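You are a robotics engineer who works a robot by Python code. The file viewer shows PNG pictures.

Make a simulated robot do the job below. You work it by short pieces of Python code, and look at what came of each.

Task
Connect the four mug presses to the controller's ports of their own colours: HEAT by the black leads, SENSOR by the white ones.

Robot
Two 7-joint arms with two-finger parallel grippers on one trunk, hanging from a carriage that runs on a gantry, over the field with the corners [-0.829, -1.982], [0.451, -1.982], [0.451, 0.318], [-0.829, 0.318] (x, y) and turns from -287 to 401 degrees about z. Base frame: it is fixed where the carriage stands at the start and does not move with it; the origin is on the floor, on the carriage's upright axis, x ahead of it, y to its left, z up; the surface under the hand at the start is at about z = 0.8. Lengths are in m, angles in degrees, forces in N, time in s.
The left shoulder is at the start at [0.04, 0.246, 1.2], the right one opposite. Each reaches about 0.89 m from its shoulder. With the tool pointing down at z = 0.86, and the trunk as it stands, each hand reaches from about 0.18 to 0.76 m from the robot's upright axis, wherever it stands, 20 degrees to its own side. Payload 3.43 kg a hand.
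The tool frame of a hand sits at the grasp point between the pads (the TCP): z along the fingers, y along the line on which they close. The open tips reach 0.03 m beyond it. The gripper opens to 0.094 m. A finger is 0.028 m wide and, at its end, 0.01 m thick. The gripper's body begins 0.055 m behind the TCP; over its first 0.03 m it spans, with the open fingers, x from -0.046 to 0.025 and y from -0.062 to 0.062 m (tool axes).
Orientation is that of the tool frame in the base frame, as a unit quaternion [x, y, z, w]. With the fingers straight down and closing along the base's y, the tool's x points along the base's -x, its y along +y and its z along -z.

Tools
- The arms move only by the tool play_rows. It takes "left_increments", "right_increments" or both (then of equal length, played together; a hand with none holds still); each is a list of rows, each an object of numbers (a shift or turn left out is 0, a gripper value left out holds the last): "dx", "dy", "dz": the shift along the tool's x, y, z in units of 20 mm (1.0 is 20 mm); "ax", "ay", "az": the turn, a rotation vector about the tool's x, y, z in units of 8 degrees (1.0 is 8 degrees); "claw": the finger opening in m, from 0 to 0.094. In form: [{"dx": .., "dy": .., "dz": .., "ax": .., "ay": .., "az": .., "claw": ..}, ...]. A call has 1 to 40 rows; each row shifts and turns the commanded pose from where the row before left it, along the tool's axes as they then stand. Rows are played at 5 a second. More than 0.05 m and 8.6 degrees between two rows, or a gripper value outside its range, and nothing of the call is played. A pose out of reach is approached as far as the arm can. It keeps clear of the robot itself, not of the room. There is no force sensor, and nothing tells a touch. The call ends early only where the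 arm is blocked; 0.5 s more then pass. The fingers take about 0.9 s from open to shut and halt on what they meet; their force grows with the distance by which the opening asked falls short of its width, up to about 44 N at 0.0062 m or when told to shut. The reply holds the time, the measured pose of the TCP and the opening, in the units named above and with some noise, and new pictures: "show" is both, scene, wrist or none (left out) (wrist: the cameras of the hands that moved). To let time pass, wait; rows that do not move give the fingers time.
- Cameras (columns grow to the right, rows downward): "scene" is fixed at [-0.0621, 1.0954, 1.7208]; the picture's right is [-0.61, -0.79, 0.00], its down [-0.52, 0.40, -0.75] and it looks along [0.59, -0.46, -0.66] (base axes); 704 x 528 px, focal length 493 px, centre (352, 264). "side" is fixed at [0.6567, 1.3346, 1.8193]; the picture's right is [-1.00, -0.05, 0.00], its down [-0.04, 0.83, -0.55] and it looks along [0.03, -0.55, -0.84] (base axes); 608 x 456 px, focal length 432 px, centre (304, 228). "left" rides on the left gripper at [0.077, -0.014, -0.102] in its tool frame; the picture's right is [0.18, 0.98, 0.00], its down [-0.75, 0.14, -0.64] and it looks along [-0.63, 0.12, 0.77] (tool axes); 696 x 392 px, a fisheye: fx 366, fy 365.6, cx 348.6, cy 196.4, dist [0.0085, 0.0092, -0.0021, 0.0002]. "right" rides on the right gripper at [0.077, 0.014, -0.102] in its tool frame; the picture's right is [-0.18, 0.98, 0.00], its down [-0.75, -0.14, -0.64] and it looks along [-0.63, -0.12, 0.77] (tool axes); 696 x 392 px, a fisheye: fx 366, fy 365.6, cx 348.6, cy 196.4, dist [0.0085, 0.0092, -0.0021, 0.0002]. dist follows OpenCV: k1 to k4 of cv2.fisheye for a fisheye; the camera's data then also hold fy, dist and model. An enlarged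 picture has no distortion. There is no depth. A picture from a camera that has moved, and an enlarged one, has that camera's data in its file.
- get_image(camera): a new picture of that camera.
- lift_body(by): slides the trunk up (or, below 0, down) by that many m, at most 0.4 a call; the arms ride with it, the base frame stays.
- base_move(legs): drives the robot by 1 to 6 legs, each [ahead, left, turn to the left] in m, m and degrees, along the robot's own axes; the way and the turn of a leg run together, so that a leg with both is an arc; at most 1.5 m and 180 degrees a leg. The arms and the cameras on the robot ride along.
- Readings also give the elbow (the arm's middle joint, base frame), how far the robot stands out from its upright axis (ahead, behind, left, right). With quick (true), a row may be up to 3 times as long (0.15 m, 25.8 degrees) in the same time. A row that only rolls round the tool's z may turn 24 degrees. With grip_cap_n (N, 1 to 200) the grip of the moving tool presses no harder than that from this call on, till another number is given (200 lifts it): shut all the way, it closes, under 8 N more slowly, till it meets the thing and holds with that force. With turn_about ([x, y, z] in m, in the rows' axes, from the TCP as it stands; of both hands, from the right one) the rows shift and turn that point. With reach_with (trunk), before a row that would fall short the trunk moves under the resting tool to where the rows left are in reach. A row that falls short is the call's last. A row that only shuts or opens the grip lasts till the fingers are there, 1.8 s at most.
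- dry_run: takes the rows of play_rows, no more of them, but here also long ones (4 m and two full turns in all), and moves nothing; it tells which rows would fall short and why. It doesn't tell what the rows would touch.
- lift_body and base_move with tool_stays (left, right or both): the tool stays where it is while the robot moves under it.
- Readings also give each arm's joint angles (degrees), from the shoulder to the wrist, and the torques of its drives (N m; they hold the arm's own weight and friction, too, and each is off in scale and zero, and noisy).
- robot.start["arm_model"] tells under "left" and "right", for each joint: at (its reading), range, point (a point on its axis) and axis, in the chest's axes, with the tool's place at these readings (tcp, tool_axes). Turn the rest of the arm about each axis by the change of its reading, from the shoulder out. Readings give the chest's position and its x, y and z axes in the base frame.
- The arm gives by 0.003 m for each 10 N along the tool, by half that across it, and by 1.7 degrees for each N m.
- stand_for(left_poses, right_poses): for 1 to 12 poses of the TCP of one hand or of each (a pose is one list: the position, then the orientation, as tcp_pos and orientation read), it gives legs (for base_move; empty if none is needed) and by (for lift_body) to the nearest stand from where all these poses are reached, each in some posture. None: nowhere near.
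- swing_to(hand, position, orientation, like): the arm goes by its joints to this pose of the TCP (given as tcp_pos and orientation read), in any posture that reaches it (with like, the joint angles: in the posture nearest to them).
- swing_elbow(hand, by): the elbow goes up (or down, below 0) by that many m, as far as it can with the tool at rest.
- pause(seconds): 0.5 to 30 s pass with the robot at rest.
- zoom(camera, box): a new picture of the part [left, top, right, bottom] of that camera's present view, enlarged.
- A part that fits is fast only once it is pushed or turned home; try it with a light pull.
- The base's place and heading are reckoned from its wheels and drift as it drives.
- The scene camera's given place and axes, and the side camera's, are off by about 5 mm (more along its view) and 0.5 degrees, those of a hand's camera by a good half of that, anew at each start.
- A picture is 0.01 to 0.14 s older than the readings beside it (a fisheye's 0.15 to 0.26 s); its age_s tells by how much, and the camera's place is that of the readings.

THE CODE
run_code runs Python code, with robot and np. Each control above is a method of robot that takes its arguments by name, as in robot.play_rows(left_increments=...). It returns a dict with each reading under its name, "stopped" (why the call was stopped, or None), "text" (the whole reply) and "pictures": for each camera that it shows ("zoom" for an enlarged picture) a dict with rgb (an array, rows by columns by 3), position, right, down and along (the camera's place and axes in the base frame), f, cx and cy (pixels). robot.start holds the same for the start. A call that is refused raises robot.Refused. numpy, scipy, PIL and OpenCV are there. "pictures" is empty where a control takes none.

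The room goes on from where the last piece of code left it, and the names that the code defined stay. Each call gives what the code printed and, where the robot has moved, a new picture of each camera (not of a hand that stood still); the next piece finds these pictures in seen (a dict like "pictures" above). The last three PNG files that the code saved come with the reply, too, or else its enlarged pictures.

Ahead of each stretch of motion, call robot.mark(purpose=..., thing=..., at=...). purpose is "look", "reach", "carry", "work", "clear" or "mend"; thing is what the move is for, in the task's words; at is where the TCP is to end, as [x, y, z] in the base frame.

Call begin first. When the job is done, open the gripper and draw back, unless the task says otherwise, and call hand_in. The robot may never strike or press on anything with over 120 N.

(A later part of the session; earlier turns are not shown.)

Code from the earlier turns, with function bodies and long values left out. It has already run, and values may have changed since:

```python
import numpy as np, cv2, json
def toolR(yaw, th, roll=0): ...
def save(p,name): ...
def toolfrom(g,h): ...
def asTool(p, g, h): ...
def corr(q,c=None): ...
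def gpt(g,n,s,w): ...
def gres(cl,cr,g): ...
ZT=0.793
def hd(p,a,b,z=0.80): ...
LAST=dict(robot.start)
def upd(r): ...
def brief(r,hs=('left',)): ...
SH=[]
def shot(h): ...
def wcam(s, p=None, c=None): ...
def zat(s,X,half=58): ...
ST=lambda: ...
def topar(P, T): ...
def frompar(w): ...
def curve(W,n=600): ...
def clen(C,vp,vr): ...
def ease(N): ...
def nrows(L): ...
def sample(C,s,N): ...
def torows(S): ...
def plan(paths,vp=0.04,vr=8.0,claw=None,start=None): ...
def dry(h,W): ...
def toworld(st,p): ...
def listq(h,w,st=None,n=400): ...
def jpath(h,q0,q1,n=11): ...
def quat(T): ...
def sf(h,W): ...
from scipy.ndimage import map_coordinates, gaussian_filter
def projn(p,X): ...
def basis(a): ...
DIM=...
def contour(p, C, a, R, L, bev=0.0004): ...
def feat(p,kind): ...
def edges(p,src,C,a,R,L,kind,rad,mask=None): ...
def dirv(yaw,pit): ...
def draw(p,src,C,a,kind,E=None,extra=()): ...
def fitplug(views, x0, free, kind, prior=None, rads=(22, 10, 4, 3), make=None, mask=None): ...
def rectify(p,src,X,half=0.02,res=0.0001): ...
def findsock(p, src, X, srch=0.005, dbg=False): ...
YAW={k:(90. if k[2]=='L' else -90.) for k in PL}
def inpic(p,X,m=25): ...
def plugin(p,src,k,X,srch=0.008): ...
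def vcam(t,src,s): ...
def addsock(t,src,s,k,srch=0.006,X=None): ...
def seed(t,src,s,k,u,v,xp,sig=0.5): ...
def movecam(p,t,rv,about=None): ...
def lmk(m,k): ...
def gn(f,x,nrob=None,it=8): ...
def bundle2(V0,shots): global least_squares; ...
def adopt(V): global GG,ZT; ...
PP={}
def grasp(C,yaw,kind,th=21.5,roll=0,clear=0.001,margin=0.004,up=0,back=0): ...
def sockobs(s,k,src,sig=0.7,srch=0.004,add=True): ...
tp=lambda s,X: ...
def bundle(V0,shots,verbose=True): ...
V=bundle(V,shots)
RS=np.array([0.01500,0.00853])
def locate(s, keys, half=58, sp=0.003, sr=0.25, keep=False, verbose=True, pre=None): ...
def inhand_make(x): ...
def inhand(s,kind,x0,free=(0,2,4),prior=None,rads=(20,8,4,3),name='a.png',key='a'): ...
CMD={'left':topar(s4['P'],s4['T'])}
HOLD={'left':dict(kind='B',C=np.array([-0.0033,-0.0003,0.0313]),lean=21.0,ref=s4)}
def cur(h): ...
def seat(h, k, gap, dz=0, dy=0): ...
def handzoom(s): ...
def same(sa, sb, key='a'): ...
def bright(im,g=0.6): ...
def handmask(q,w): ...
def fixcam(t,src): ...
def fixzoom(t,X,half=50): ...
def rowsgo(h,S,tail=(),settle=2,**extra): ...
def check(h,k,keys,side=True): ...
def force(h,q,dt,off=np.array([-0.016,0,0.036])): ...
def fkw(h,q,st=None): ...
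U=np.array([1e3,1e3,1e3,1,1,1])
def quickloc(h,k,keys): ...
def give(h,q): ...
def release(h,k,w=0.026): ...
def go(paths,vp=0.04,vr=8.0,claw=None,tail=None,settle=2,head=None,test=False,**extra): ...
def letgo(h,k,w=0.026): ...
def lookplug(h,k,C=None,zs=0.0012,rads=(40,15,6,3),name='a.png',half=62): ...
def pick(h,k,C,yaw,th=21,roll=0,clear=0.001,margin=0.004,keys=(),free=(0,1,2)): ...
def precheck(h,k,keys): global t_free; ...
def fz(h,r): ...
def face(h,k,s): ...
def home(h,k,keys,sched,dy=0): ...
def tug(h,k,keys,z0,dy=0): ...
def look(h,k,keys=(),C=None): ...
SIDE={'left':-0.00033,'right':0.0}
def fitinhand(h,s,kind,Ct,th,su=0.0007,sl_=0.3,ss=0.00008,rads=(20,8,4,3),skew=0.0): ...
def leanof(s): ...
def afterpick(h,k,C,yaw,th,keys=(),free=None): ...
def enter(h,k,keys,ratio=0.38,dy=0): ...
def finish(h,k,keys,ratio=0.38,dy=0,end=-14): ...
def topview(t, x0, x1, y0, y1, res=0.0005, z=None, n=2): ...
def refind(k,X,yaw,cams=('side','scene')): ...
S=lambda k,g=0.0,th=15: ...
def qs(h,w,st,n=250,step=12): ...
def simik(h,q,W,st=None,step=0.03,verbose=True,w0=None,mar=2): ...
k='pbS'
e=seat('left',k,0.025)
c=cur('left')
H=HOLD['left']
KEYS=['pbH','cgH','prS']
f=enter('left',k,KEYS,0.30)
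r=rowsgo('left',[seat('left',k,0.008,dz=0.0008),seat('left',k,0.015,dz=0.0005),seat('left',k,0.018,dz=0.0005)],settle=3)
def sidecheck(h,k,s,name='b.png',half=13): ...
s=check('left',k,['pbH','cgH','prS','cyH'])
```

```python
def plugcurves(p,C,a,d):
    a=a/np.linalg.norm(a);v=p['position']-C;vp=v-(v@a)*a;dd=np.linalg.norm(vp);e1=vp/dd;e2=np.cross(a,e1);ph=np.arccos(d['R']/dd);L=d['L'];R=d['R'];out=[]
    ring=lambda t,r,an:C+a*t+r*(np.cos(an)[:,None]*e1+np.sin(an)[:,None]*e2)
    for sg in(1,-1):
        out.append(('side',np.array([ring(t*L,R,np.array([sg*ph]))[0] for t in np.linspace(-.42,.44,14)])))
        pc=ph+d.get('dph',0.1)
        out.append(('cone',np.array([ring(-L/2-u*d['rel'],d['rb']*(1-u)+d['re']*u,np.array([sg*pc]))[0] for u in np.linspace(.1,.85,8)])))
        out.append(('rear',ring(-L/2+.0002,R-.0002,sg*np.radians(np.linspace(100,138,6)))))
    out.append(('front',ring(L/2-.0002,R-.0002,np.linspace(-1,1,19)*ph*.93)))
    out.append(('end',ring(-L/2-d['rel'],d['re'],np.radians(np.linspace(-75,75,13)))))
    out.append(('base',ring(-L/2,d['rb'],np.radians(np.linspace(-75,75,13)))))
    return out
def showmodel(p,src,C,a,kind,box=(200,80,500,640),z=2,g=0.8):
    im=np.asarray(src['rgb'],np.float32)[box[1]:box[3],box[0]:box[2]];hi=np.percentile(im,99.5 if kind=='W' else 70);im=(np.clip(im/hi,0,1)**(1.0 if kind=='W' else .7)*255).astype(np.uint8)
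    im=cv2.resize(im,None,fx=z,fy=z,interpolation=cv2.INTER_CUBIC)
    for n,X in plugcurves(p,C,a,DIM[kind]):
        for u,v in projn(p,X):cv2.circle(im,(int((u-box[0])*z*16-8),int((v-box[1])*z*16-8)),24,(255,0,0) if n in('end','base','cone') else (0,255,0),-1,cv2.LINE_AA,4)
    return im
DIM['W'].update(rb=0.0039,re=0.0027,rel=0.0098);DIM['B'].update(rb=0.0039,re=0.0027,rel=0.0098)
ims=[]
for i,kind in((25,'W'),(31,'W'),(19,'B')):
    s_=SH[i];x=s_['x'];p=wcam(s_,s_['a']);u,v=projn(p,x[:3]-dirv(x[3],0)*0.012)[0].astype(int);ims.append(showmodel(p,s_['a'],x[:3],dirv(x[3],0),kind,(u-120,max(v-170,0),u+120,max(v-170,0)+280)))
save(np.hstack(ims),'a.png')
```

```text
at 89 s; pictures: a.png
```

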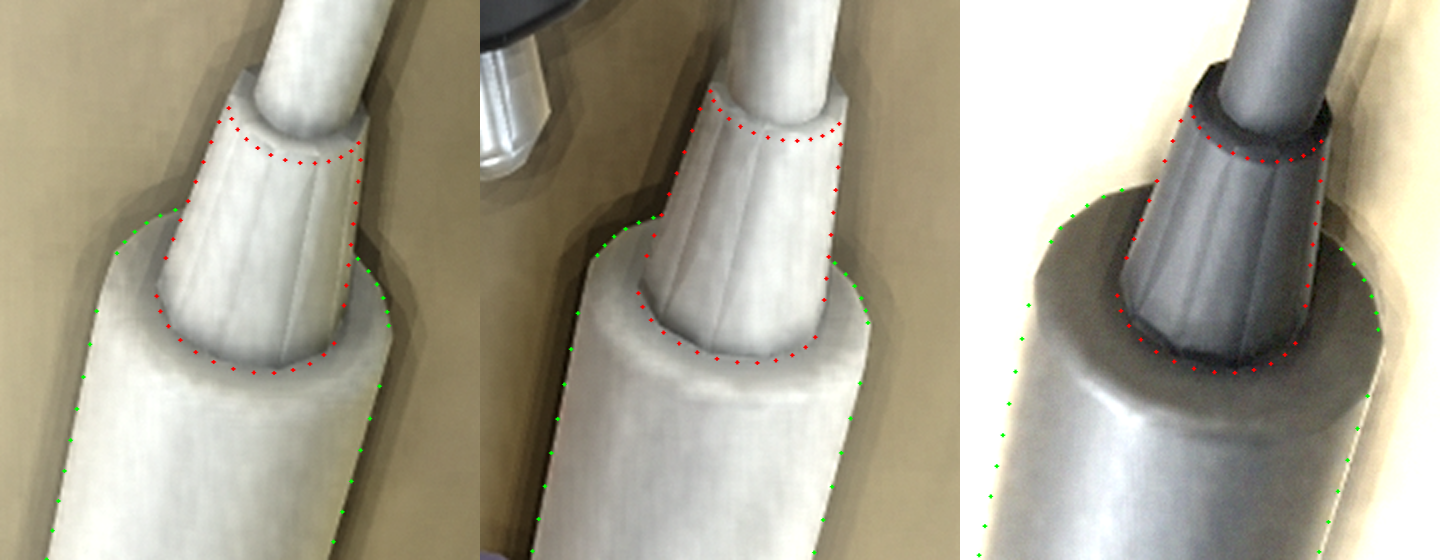

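```python
for kd in 'BW':DIM[kd].update(rb=0.00376,re=0.0028,rel=0.0099)
def fit2(h,s,kind,C0,th,su=0.0005,sa=0.0005,sl_=1.5,rads=(9,5,3,2.5),use=('side','cone','rear','front','end','base'),verbose=True,skew=0.0):
    src=s['a'];q=corr(asTool(src,s['g'],h));d=DIM[kind];hm=handmask(q,s['w']);ax=inhand_make([0,0,0,0,th])[1];up=np.array([-ax[2],0,ax[0]])
    F=gaussian_filter(np.sqrt(np.asarray(src['rgb'],np.float32)+4)*16,(1,1,0))
    mk=lambda x:(np.array([C0[0],0,C0[2]])+ax*x[0]+np.array([0,1.,0])*x[1]+up*x[2],inhand_make([0,0,0,x[4]*1e3,x[3]*1e3])[1])
    x=np.array([0,SIDE[h],0,th*1e-3,skew*1e-3])
    for rad in rads:
        C,a=mk(x);E=[]
        for n,X in plugcurves(q,C,a,d):
            uv=projn(q,X);t=np.gradient(uv,axis=0);nn=np.stack([t[:,1],-t[:,0]],1);nn/=np.linalg.norm(nn,axis=1,keepdims=True);tt=t/np.linalg.norm(t,axis=1,keepdims=True)
            ts=np.arange(-rad-1,rad+1.01,0.5);v=0
            for o in(-2,0,2):
                pts=uv[:,None]+ts[None,:,None]*nn[:,None]+o*tt[:,None];v=v+np.stack([map_coordinates(F[...,c],[pts[...,1]-.5,pts[...,0]-.5],order=1) for c in range(3)],2)/3
            g=np.linalg.norm(np.gradient(v,axis=1),axis=2)*2;j=g[:,2:-2].argmax(1)+2;i=np.arange(len(j));gm=g[i,j]
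            ok=(gm>2.5)&(gm>=g[i,j-1])&(gm>=g[i,j+1])&hm(X,None)&(n in use);E.append((uv+ts[j][:,None]*nn,nn,ok,{'side':.35,'cone':.6,'rear':.6,'front':.8,'end':.5,'base':.4}[n]))
        def f(y):
            C,a=mk(y);r=[(((projn(q,X)-e)*nn).sum(1)*w)[ok] for (n,X),(e,nn,ok,w) in zip(plugcurves(q,C,a,d),E)]
            return np.r_[np.concatenate(r)/max(1,rad/3),y[0]/sa,(y[1]-SIDE[h])/0.00012,y[2]/su,(y[3]*1e3-th)/sl_,y[4]*1e3/0.3]
        so=gn(f,x,sum(int(e[2].sum()) for e in E));x=so.x
    sd=np.sqrt(np.diag(np.linalg.inv(so.jac.T@so.jac)));C,a=mk(x);tip=C+a*(d['L']/2+d['pin']);tip0=np.array([C0[0],SIDE[h],C0[2]])+ax*(d['L']/2+d['pin'])
    if verbose:print('along,side,up,lean,skew',np.round(x*1e3,2),'sd',np.round(sd*1e3,2),'n',[int(e[2].sum()) for e in E],'med %.2f'%np.median(np.abs(so.fun[:-5])),'tip side %.2f up %.2f'%(tip[1]*1e3,(tip-tip0)@up*1e3))
    return dict(C=C,lean=x[3]*1e3,skew=x[4]*1e3,a=a,im=showmodel(q,src,C,a,kind,(270,90,490,620)))
C0=np.array([-0.00231,0,0.02835]);ims=[]
for i,th,Cc in((32,14.7,C0),(33,14.7,C0),(36,12.0,C0)):
    o=fit2('left',SH[i],'W',Cc,th);ims.append(o['im'])
save(np.hstack(ims),'a.png')
```

```text
along,side,up,lean,skew [ 0.27 -0.33 -0.2  13.85 -0.13] sd [0.24 0.06 0.25 0.26 0.13] n [0, 8, 3, 9, 8, 5, 4, 11, 13] med 0.33 tip side -0.40 up 0.22
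along,side,up,lean,skew [ 0.45 -0.43 -0.29 13.42 -0.34] sd [0.25 0.06 0.26 0.32 0.13] n [0, 8, 2, 13, 8, 5, 2, 12, 13] med 0.43 tip side -0.60 up 0.34
along,side,up,lean,skew [ 0.34 -0.32 -0.26 10.84 -0.24] sd [0.23 0.06 0.26 0.31 0.14] n [0, 6, 3, 13, 7, 5, 4, 5, 13] med 0.48 tip side -0.44 up 0.32
at 89 s; pictures: a.png
```

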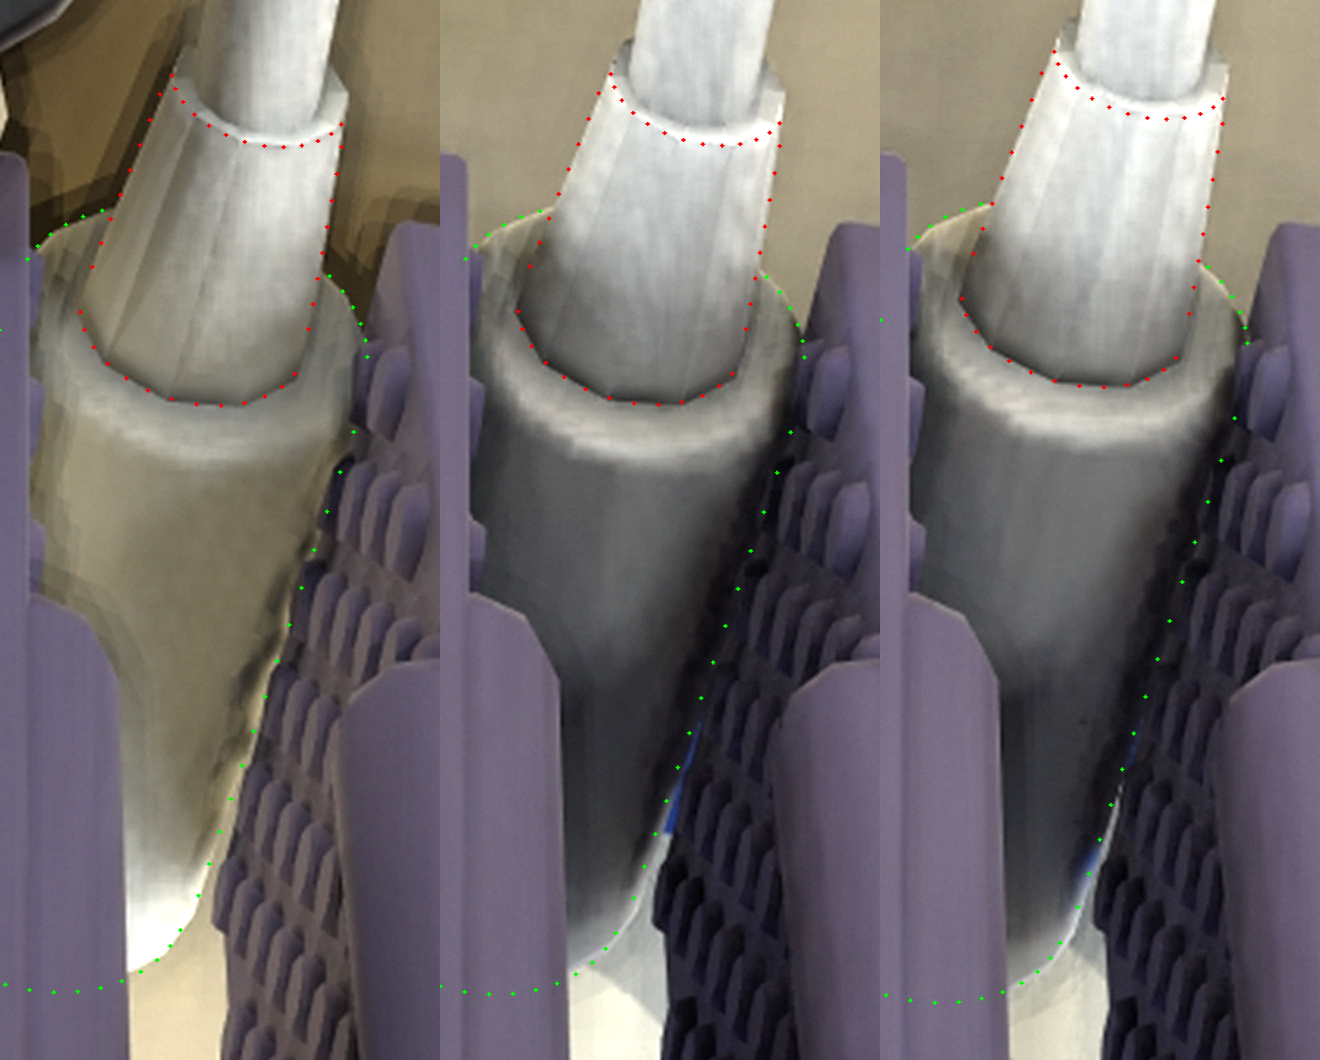

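```python
s=SH[36];H=HOLD['left'];H['lean']=11.7;H['C']=np.array([o['C'][0],-0.0004,o['C'][2]])
def tipoff(h,k,s):
    H=HOLD[h];a_=inhand_make([0,0,0,0,H['lean']])[1];d=DIM[H['kind']];return (s['P']+s['T']@(H['C']+a_*(d['L']/2+d['pin']))-lmk(V['m'],k))*1e3
t=tipoff('left',k,s);print('model tip',t)
H['C']=H['C']+toolR(0,H['lean']).T@[0,0,(1.3-t[2])*1e-3];print(tipoff('left',k,s))
CMD['left']=topar(s['P'],s['T']);e=seat('left',k,0.0165)
r=rowsgo('left',[(CMD['left']+e)/2,e],settle=4);t_free=np.array(r['left_joint torques'])
s=check('left',k,['pbH','cgH','prS']);print('tip',tipoff('left',k,s));o_=sidecheck('left',k,s)
```

```text
model tip [-3.1156  0.1837  1.8299]
[-3.0856  0.1855  1.3009]
stopped None t 90.4 w 0.0111 q [-31.2, 44.9, 37.2, 82.0, -67.5, -32.5, 65.5] tq [0.14, 14.17, 7.87, 4.84, 0.32, 0.06, 0.14]
shot 37 tool from cam [0.8394 0.8424 0.8677] reading-cam mm [ 1.58 -0.01  0.84] rot deg [ 0.07 -0.04 -0.04]
located [ 0.8404  0.8405  0.8682  0.1784 11.5582  0.1618] shift mm [ 1.02 -1.94  0.52] deg [ 0.02 -0.01  0.  ] sd [0.14 0.11 0.18] 
   n [('pbH', 146), ('cgH', 126), ('prS', 145)] res [ 0.1  0.  -0.3 -0.2 -0.  -1.2  0.1 -0.  -0.7]
actual-cmd mm [-0.33 -0.53 -0.94  0.11 -0.14  0.16]
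plug face - socket mm [-16.9   -0.43  -0.99]
tip [-2.4002 -0.3847 -1.0306]
side px per mm: x [-6.31 -0.24] y [-0.92  5.67] z [-1.01 -2.91] socket at [236.  227.2] tip at [252.5 228.6]
at 90 s; pictures: scene, left, side, a.png, b.png
```

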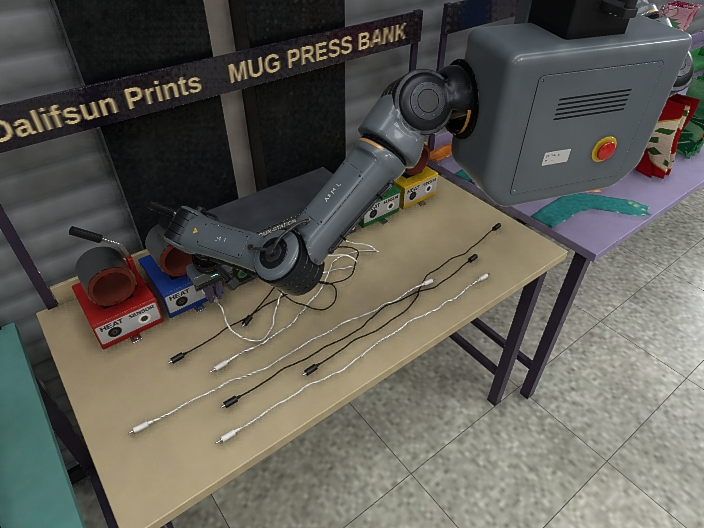

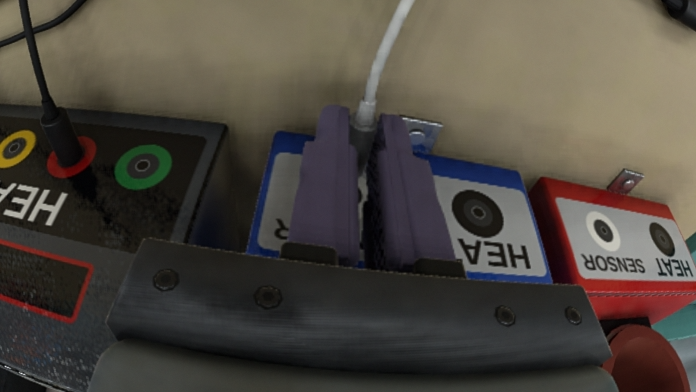

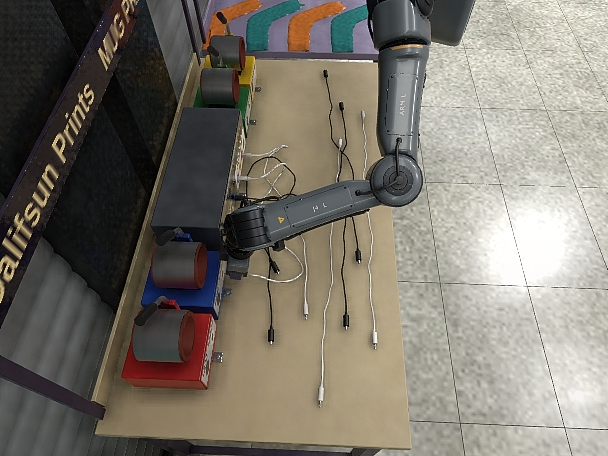

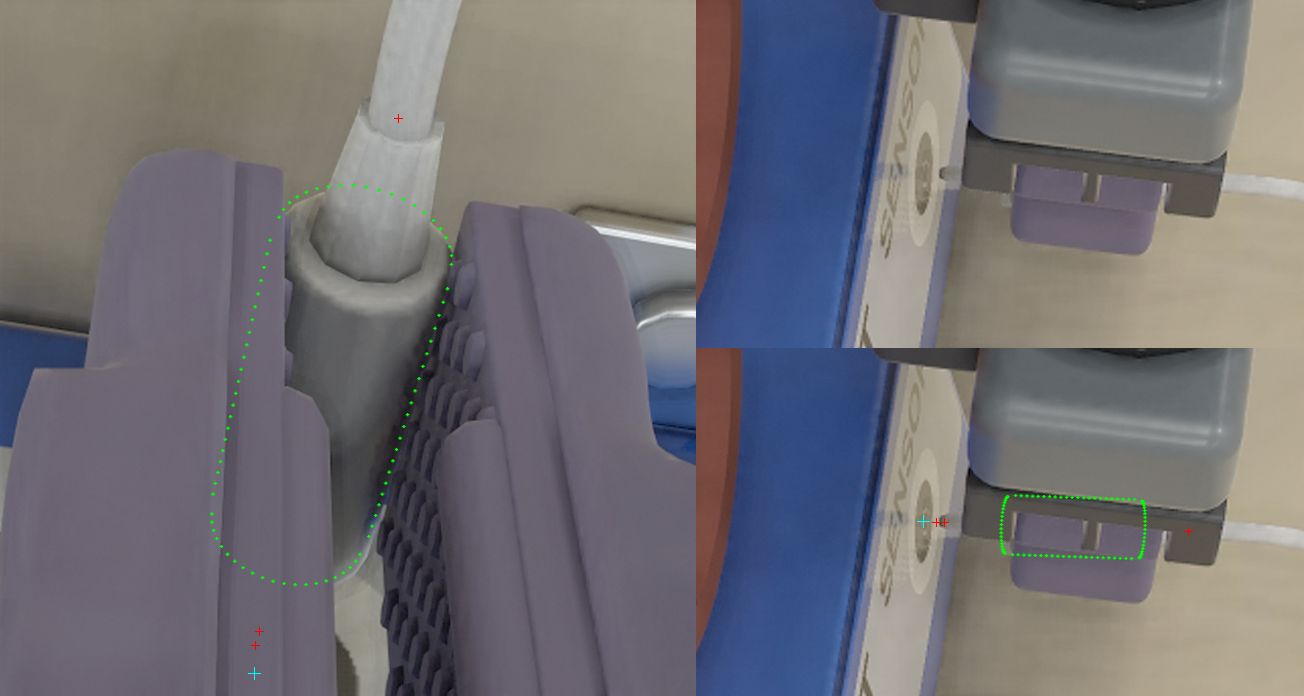

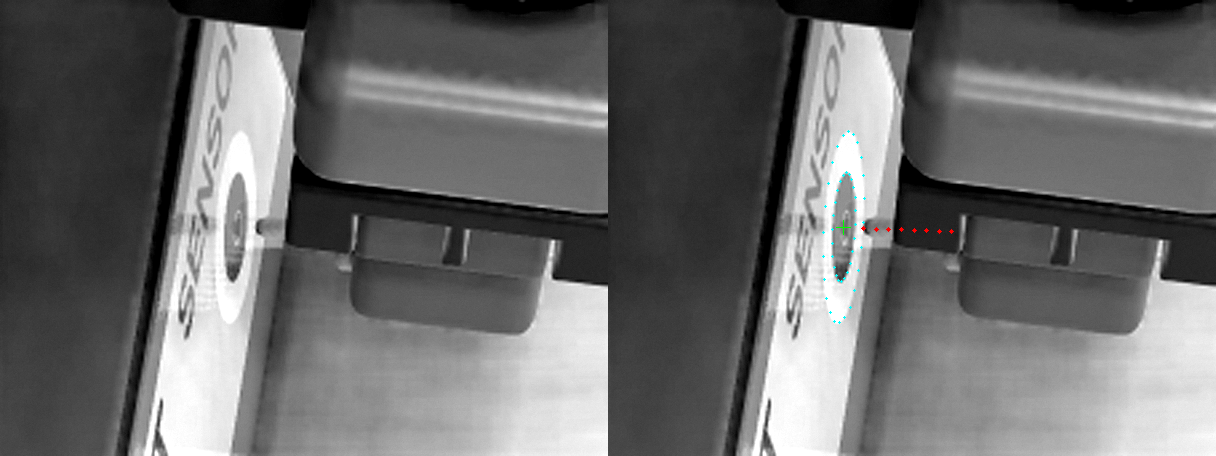

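```python
CMD['left']=topar(s['P'],s['T'])
robot.mark(purpose='work',thing='press the white plug into the blue press\'s SENSOR port',at=[float(v) for v in seat('left',k,0)[:3]])
r=rowsgo('left',[seat('left',k,g_*1e-3,dz=1e-4) for g_ in(15.3,13,10.5,8.5)]);fz('left',r);KEYS=['pbH','cgH','prS']
s=quickloc('left',k,KEYS);f=face('left',k,s)
if f[0]>-10.3 and abs(f[2])<1.0:
    f=home('left',k,KEYS,[(4,0.8),(0,1.9),(-4,2.9),(-8,3.6),(-11,3.9),(-12.5,4.1)])
    s=tug('left',k,KEYS,4.1) if f[0]>-0.9 else check('left',k,KEYS)
else: s=check('left',k,KEYS)
```

```text
stopped None t 91.7 w 0.0111 q [-29.7, 45.7, 36.3, 80.5, -67.7, -32.1, 65.3] tq [2.02, 15.57, 8.24, 5.32, 0.96, 0.43, 0.18]
force [ 3.  -0.3  0.3]
shot 38 tool from cam [0.8474 0.8423 0.8678] reading-cam mm [2.11 0.37 0.54] rot deg [0.04 0.1  0.15]
face-socket [-9.61  0.01 -0.63] actual-cmd [-1.06  0.06 -0.68  0.1  -0.11 -0.17]
stopped None t 93.4 w 0.0111 q [-26.0, 47.7, 33.8, 77.4, -69.2, -32.5, 66.3] tq [10.06, 20.94, 11.38, 9.29, 3.92, 1.77, 0.18]
force [15.2 -1.5  4.5]
shot 39 tool from cam [0.8584 0.8432 0.8686] reading-cam mm [ 0.87 -0.48 -0.06] rot deg [-0.13  0.09 -0.29]
face-socket [ 0.06 -0.07 -0.36] actual-cmd [-11.75  -0.08  -3.92   0.11  -1.39  -0.09]
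stopped None t 94.5 w 0.0111 q [-28.5, 46.2, 35.4, 79.4, -67.0, -32.0, 65.0] tq [-0.89, 14.08, 7.51, 4.37, -0.66, 0.04, 0.1]
force [-4.3 -1.1  3.4]
shot 40 tool from cam [0.8568 0.843  0.8681] reading-cam mm [ 0.92 -0.17  0.2 ] rot deg [0.04 0.03 0.11]
located [ 0.8571  0.8409  0.8684  0.3047 12.0843 -0.102 ] shift mm [ 0.28 -2.06  0.32] deg [-0.02 -0.    0.07] sd [0.13 0.09 0.11] 
   n [('pbH', 146), ('cgH', 123), ('prS', 146)] res [ 0.1 -0.1 -0.3 -0.2  0.  -1.   0.   0.1 -0.4]
actual-cmd mm [ 3.29 -0.11  0.12  0.24  0.38 -0.1 ]
plug face - socket mm [-0.02 -0.07 -0.55]
at 95 s; pictures: scene, left, side, a.png
```

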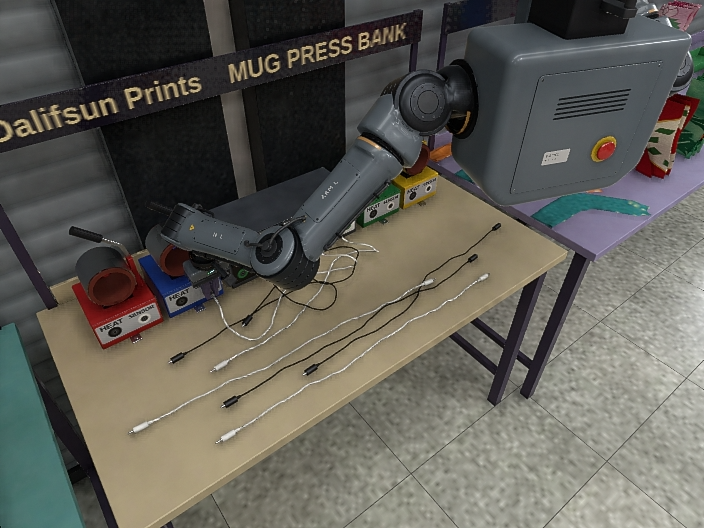

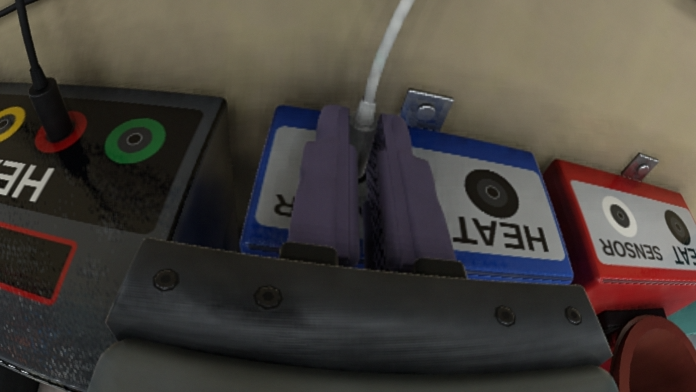

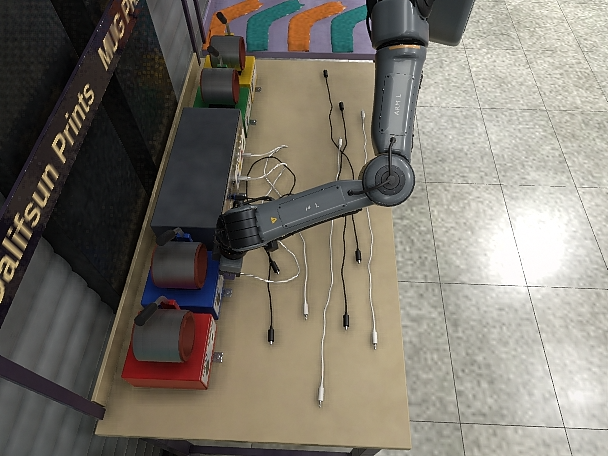

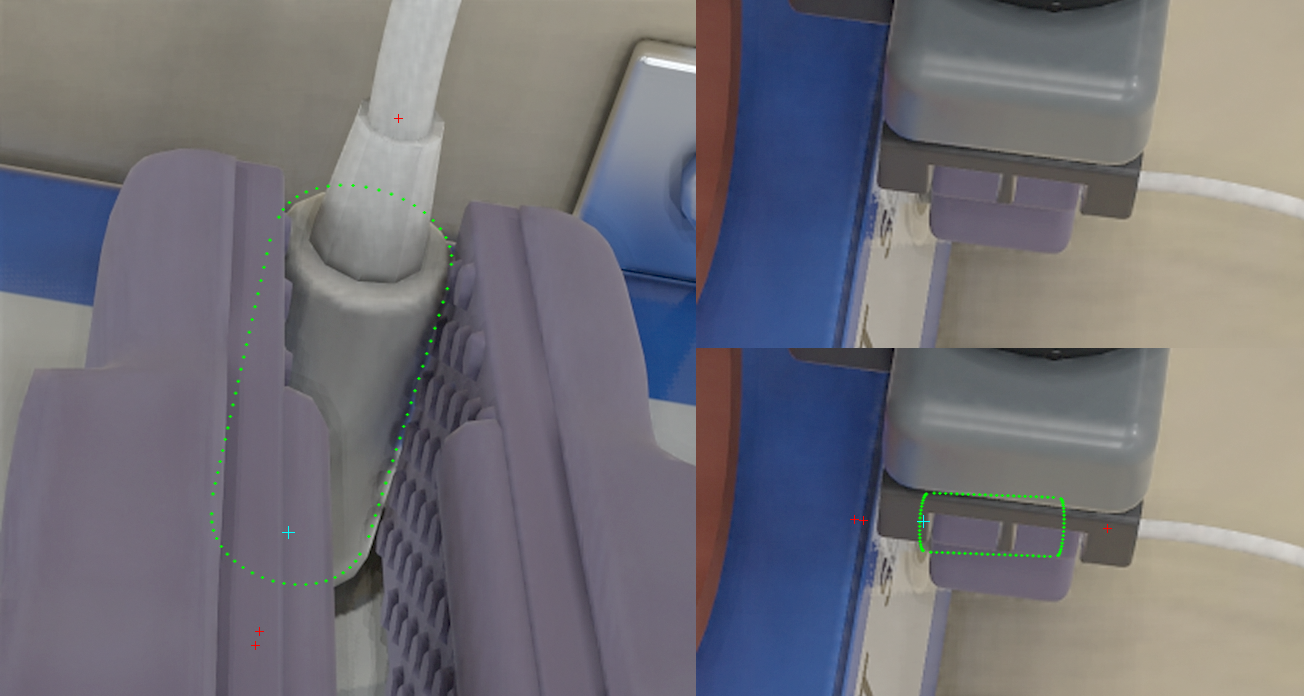

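```python
o=refind('B2L',PP['B2L'],YAW['B2L'])
letgo('left','pbS',0.023)
c=cur('left');g=grasp(PP['B2L'],YAW['B2L'],'B',15,0,0.001,up=0.028+0.04,back=0.002)
robot.mark(purpose='reach',thing='left plug of the black lead for red HEAT',at=[float(v) for v in g[:3]-[0,0,0.04]])
r=go({'left':[c+[-0.022,0,0.06,0,0,0],[0.77,0.92,0.93,55,15],g]},vp=0.04,claw={'left':(0.5,0.025)},settle=0)
if r:
    r=upd(robot.lift_body(by=-0.04));brief(r);CMD['left'][2]-=0.04;r=upd(robot.pause(seconds=0.5))
    sl=look('left','B2L',['prS','prH'])
```

```text
B2L [ 0.7473  0.9851  0.8087 93.8786] med 0.17 147 | free dz 0.1 pitch 0.1
released None 0.0228
stopped: None | t 98.7 | base [0.3858, 0.3113, -20.1] chest z 1.3797
left [0.7496, 0.9773, 0.9017] [0.724, -0.678, -0.094, -0.087] w 0.0249 q [-36.8, 43.6, 53.4, 75.2, -75.7, -48.6, 147.0] elbow [0.4795, 0.8077, 1.1843]
left rows 15 cmd [ 0.7482  0.9719  0.9025 93.8786 15.      0.    ] reading-cmd [ 1.4  5.4 -0.8 -0.1 -0.3  0.1] tq [-2.7, 14.97, 7.75, 4.24, 0.11, -0.12, 0.19]
stopped: None | t 99.7 | base [0.3858, 0.3113, -20.1] chest z 1.3403
left [0.7496, 0.9751, 0.862] [0.723, -0.678, -0.094, -0.087] w 0.0249 q [-37.4, 43.8, 52.9, 75.3, -75.2, -48.0, 147.3] elbow [0.4829, 0.807, 1.1479]
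shot 41 tool from cam [0.7489 0.9759 0.8616] reading-cam mm [ 0.44 -0.97  0.15] rot deg [-0.2  -0.09 -0.01]
B2L [ 0.7478  0.984   0.8084 93.8836] vs map mm [ 0.5 -1.1 -0.3] med 0.57 74 | free: dz -1.08 pitch 1.6
located [ 0.748   0.9736  0.8626 93.897  14.899   0.1514] shift mm [-0.81 -2.26  1.03] deg [-0.02 -0.01  0.12] sd [0.39 0.29 0.65] 
   n [('prS', 146), ('prH', 146)] res [-0.1 -0.1 -0.   0.2  0.1 -0.1]
loc-cmd [-0.12  1.71  0.05  0.02 -0.1   0.15]
after locating [ 0.7475  0.9856  0.8084 93.8921] dz mm -0.28 med 0.56 74
at 100 s; pictures: scene, right, left, side, a.png
```

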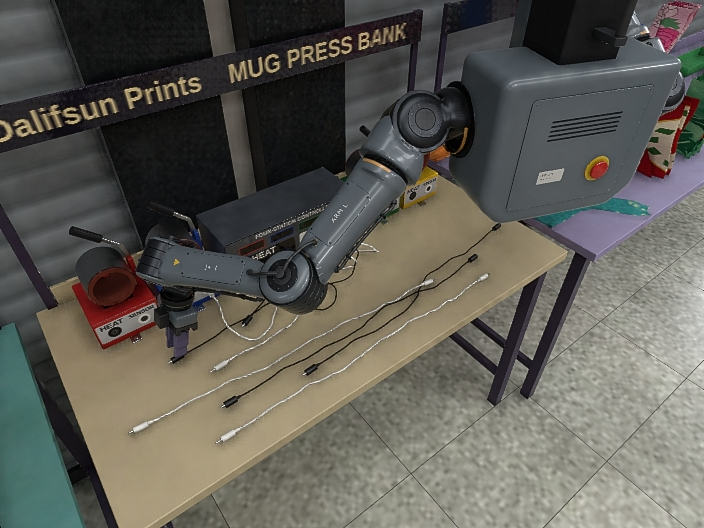

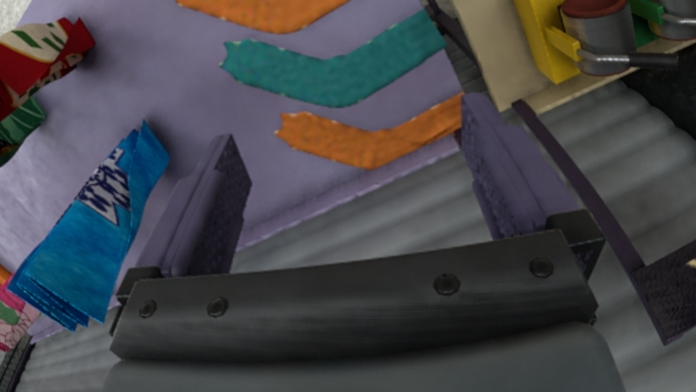

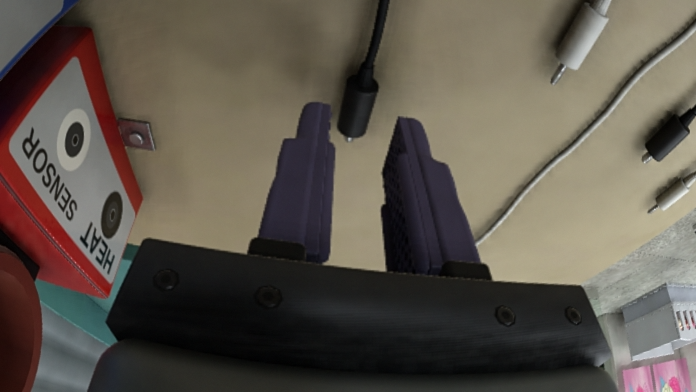

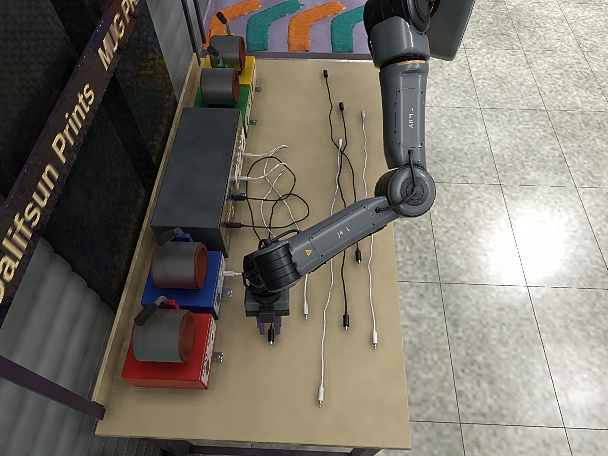

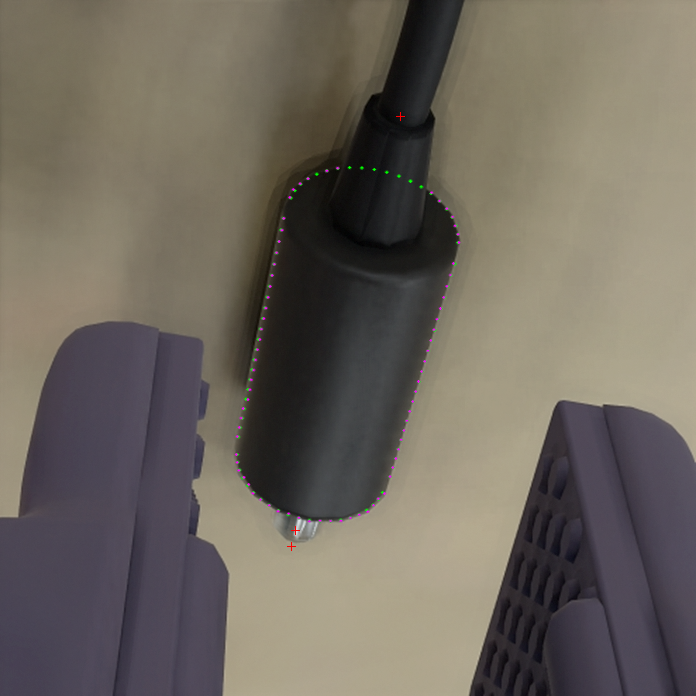

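```python
DIM['B'].update(pin=0.0095)
x=sl['x'];x[2]=ZT+DIM['B']['R']-0.0001;g=grasp(x[:3],x[3],'B',15)
t=dry('left',[g,g+[0.005,0.01,0.05,-5,0,0],[0.775,1.07,0.885,15,15],S('prH',.03),S('prH',-0.014)+[0,0,.005,0,0,0]]);print(t)
if t.startswith('every'): sp=pick('left','B2L',x[:3],x[3],th=15,clear=0.0013,margin=0.004,keys=['prS','prH'])
```

```text
every row is in reach
stopped: None | t 101.9 | base [0.3858, 0.3113, -20.1] chest z 1.3403
left [0.7493, 0.976, 0.8346] [0.723, -0.678, -0.095, -0.09] w 0.0133 q [-36.1, 43.0, 49.1, 72.3, -68.3, -47.4, 142.5] elbow [0.4818, 0.8046, 1.1408]
left rows 5 cmd [ 0.7483  0.9744  0.8347 93.8921 15.      0.    ] reading-cmd [ 1.   1.6 -0.1 -0.2  0.  -0.1] tq [-2.41, 15.43, 7.46, 4.34, 0.17, -0.22, 0.19]
shot 42 tool from cam [0.749  0.9756 0.8338] reading-cam mm [0.31 0.45 0.81] rot deg [-0.06  0.06 -0.09]
located [ 0.7478  0.9738  0.8344 93.9015 15.0653 -0.1462] shift mm [-1.17 -1.74  0.56] deg [-0.03 -0.01  0.14] sd [0.38 0.29 0.61] 
   n [('prS', 143), ('prH', 144)] res [-0.1 -0.  -0.3  0.2  0.   0.3]
loc-cmd [-0.47 -0.61 -0.37  0.01  0.07 -0.15]
expected in hand [-4.66 -0.45 27.96] lean 15.069687578550763
fit along,side,up,lean,skew [-0.48 -0.29  0.62 14.64  0.11] sd [0.2  0.05 0.2  0.24 0.12] n [17, 7, 9] med 0.56 C [-4.36 -0.29 27.24]
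at 102 s; pictures: scene, left, side, a.png
```

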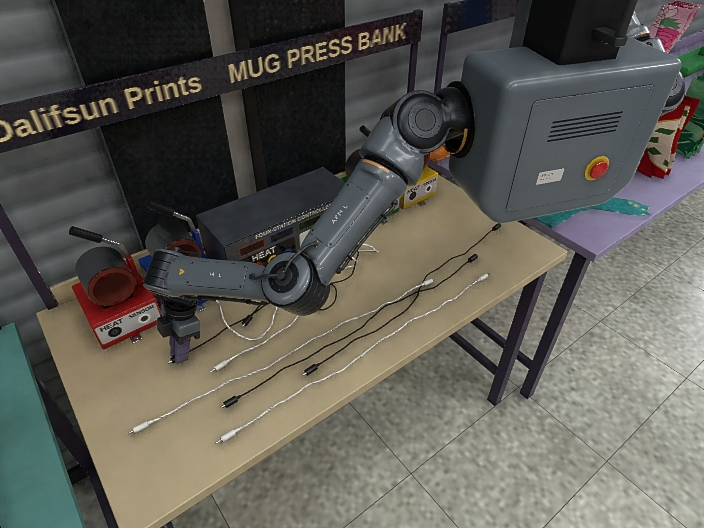

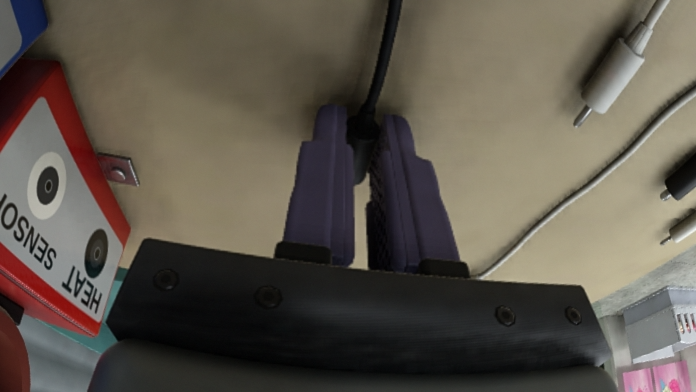

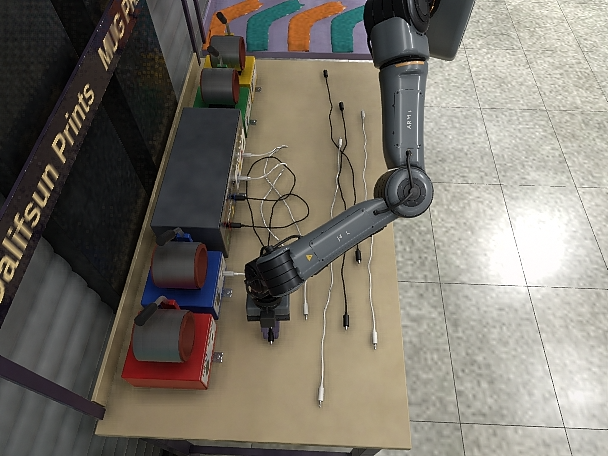

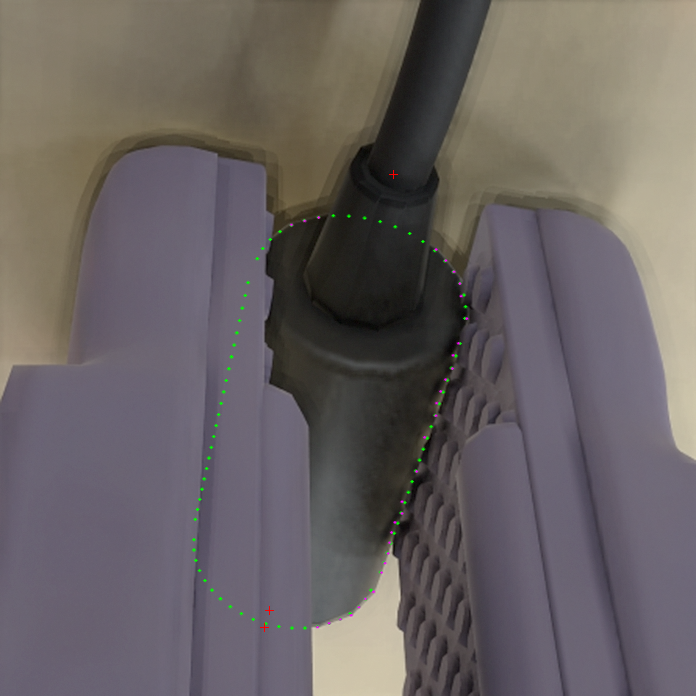

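```python
HOLD['left']['lean']=14.85
k='prH';e=seat('left',k,0.0175)
robot.mark(purpose='carry',thing='black lead plug to the red press\'s HEAT port',at=[float(v) for v in e[:3]])
c=cur('left')
r=go({'left':[c+[0.003,0.012,0.05,-8,0,0],[0.765,1.07,0.88,18,15],[0.795,e[1],e[2],0,e[4]],e]},vp=0.028,vr=7.5,settle=4)
def precheck(h,k,keys):
    global t_free
    t_free=np.array(LAST[h+'_joint torques']);s=shot(h);locate(s,keys,half=45,keep=True);handzoom(s);H=HOLD[h]
    print('loc-cmd',np.round((topar(s['P'],s['T'])-CMD[h])*U,2));CMD[h]=topar(s['P'],s['T'])
    a=fit2(h,H['ref'],H['kind'],H['C'],H['lean']);b=fit2(h,s,H['kind'],H['C'],H['lean'])
    print('tip',np.round(tipoff(h,k,s),2),'give',give(h,LAST[h+'_joint angles'])[0]*1e3)
    save(np.hstack([a['im'],b['im']])[::,::],'a.png' if h=='left' else 'c.png');sidecheck(h,k,s,'b.png' if h=='left' else 'd.png',15);s['f0'],s['f1']=a,b;return s
if r: s=precheck('left',k,['prS','pbH','cgH'])
```

```text
stopped: None | t 106.3 | base [0.3858, 0.3113, -20.1] chest z 1.3395
left [0.8377, 1.0781, 0.8657] [-0.001, 0.992, 0.001, 0.129] w 0.0133 q [-1.1, 76.2, -40.4, 24.9, -40.3, 35.5, 67.8] elbow [0.6396, 0.8267, 1.2383]
left rows 20 cmd [ 0.8367  1.0755  0.8662  0.0686 14.85    0.    ] reading-cmd [ 1.   2.6 -0.5  0.1 -0.   0.1] tq [1.14, 23.94, 3.11, -5.64, 0.33, -0.02, 0.07]
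shot 43 tool from cam [0.8376 1.0782 0.8641] reading-cam mm [ 0.12 -0.1   1.65] rot deg [ 0.01  0.17 -0.14]
cgH out of view
located [ 0.8373  1.0751  0.8661  0.144  14.9931  0.082 ] shift mm [-0.31 -3.1   2.06] deg [-0.01 -0.01 -0.12] sd [0.48 0.1  0.39] 
   n [('prS', 146), ('pbH', 145)] res [ 0.   0.1 -0.2 -0.1 -0.1 -0.1]
loc-cmd [ 0.59 -0.4  -0.13  0.08  0.14  0.08]
along,side,up,lean,skew [-0.1  -0.25  0.1  15.    0.29] sd [0.24 0.06 0.23 0.21 0.12] n [0, 8, 3, 12, 6, 6, 6, 13, 5] med 0.39 tip side -0.13 up 0.04
along,side,up,lean,skew [-0.39 -0.25  0.14 15.16  0.24] sd [0.24 0.06 0.23 0.21 0.12] n [0, 8, 3, 12, 7, 4, 6, 12, 9] med 0.41 tip side -0.16 up 0.01
tip [-7.34 -0.33 -0.05] give [ 0.5918 -0.0938  0.274 ]
side px per mm: x [-7.14 -0.31] y [-1.19  7.29] z [-1.36 -1.99] socket at [232.4 222.9] tip at [285.3 222.8]
at 107 s; pictures: scene, left, side, a.png, b.png
```

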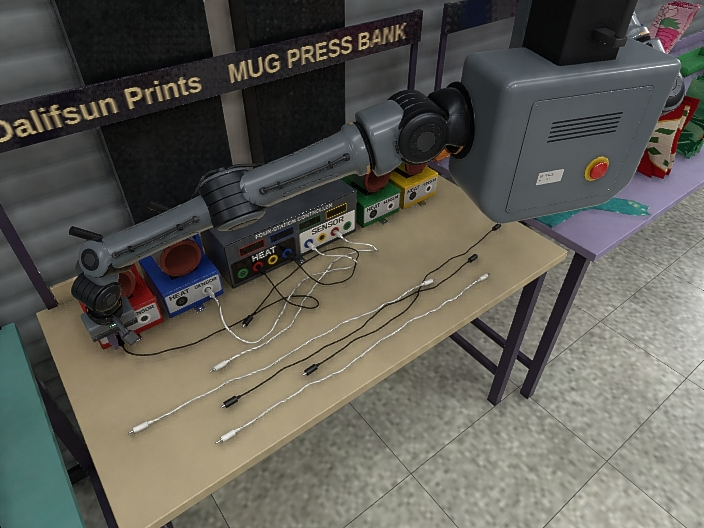

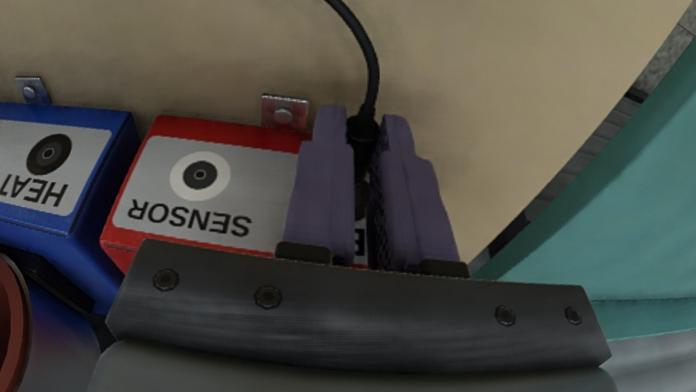

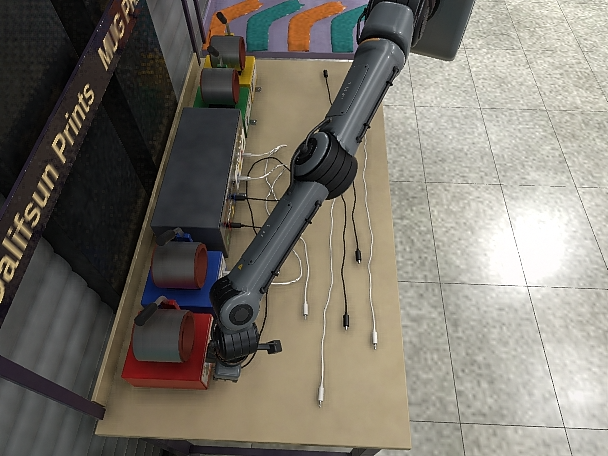

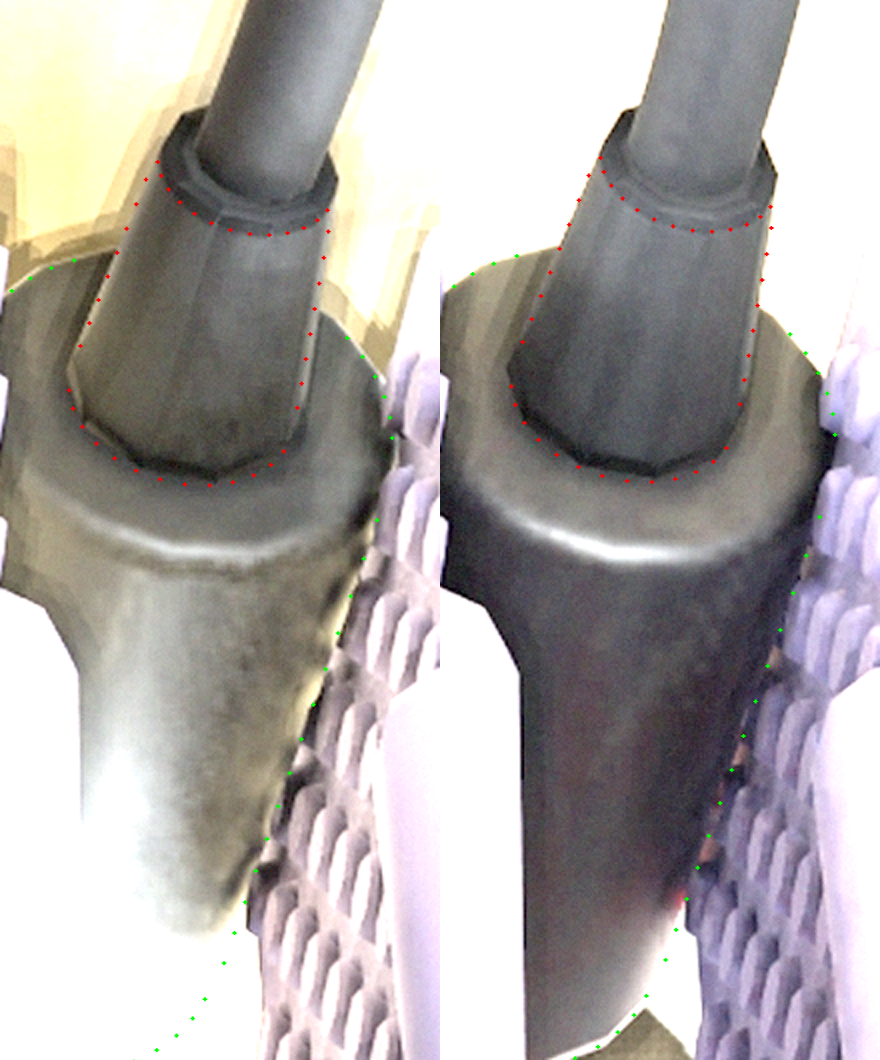

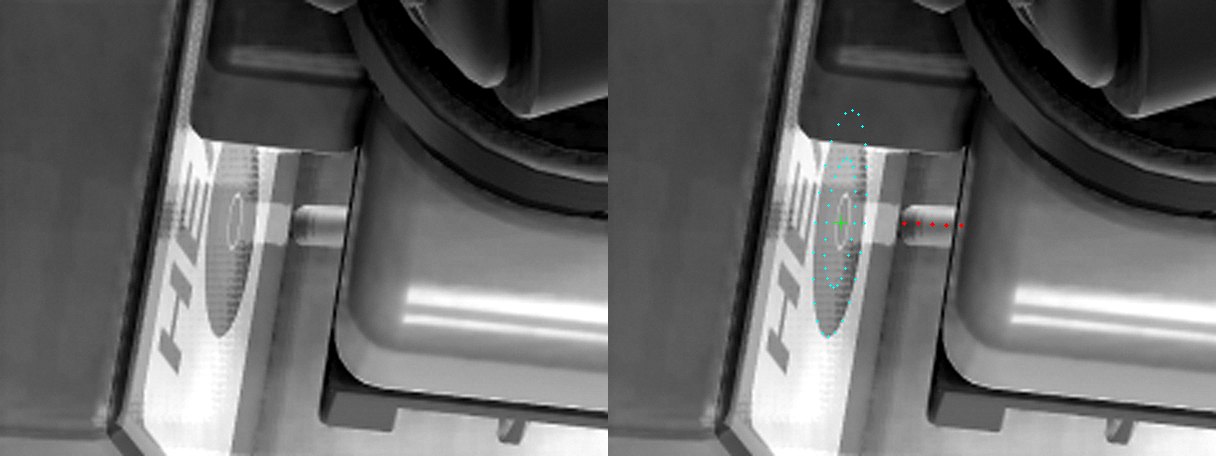

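```python
def plugin_(h,k,keys,ratio=0.3,dy=0.0,end=None,zb=0.0003):
    kind=HOLD[h]['kind'];robot.mark(purpose='work',thing='press the plug home in its port',at=[float(v) for v in seat(h,k,0)[:3]])
    g0=(seat(h,k,0)[0]-CMD[h][0])*1e3;pin=DIM[kind]['pin']*1e3;g1=5.5 if kind=='B' else 8.5
    gs=[g_ for g_ in(g0-2.5,pin+2.2) if g_>pin+1.5 and g_<g0-0.5];gs=sorted(set(gs),reverse=True)+[pin-1,g1]
    r=rowsgo(h,[seat(h,k,g_*1e-3,dz=zb) for g_ in gs],settle=1);fz(h,r);s=quickloc(h,k,keys);f=face(h,k,s)
    if f[0]<-(g1+2.7) or abs(f[1])>1.0 or abs(f[2])>1.3: print('NOT IN');return check(h,k,keys)
    end=end or(-14 if kind=='B' else -12.5)
    sch=([(4,2.4)] if kind=='W' else [(3,3.2)])+[(0,5.6),(-4,8.4),(-8,10.4),(-11,11.2),(end,-end-0.6)]
    f=home(h,k,keys,[(g_,z_*ratio+0.2) for g_,z_ in sch],dy/ratio)
    if f[0]>-0.9: return tug(h,k,keys,13*ratio,dy/ratio)
    print('NOT HOME');return check(h,k,keys)
HOLD['left']['C'][1]=-0.00018
s=plugin_('left',k,['prS','pbH'],0.30,-0.11)
```

```text
stopped None t 107.8 w 0.0133 q [8.1, 76.3, -56.1, 23.8, -35.1, 39.5, 74.2] tq [3.2, 23.98, 3.28, -6.48, 1.12, 0.22, 0.18]
force [ 3.2  0.3 -0. ]
shot 44 tool from cam [0.8467 1.0786 0.8665] reading-cam mm [ 1.01 -0.32 -0.08] rot deg [-0.08  0.01 -0.16]
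face-socket [-8.09 -0.1   0.68] actual-cmd [-2.53 -0.    0.44 -0.3  -0.14  0.1 ]
stopped None t 109.5 w 0.0133 q [22.7, 74.3, -79.3, 19.1, -29.7, 45.5, 82.9] tq [13.59, 22.5, 7.86, -6.72, 5.07, 0.52, 0.09]
force [21.7  0.4  0.7]
shot 45 tool from cam [0.8559 1.0769 0.8675] reading-cam mm [0.29 1.2  0.49] rot deg [-0.07  0.21  0.03]
face-socket [ 0.07 -0.15  1.18] actual-cmd [-13.14   1.36  -2.26   0.09  -1.78  -0.03]
stopped None t 110.6 w 0.0133 q [12.6, 75.3, -62.9, 21.6, -32.7, 41.9, 76.7] tq [0.45, 22.34, 1.54, -7.27, -0.2, -0.14, 0.09]
force [-1.9  0.7 -1.9]
shot 46 tool from cam [0.8555 1.0788 0.867 ] reading-cam mm [-1.65 -0.19 -1.26] rot deg [-0.05  0.07 -0.08]
located [ 0.8543  1.0754  0.8668 -0.2255 15.2436 -0.1753] shift mm [-1.13 -3.37 -0.15] deg [-0.03  0.   -0.05] sd [0.43 0.09 0.36] 
   n [('prS', 143), ('pbH', 146)] res [-0.  -0.  -0.2  0.   0.   0.4]
actual-cmd mm [ 3.65 -0.27  1.34 -0.29  0.39 -0.18]
plug face - socket mm [ 0.32 -0.2   0.74]
at 111 s; pictures: scene, left, side, a.png
```

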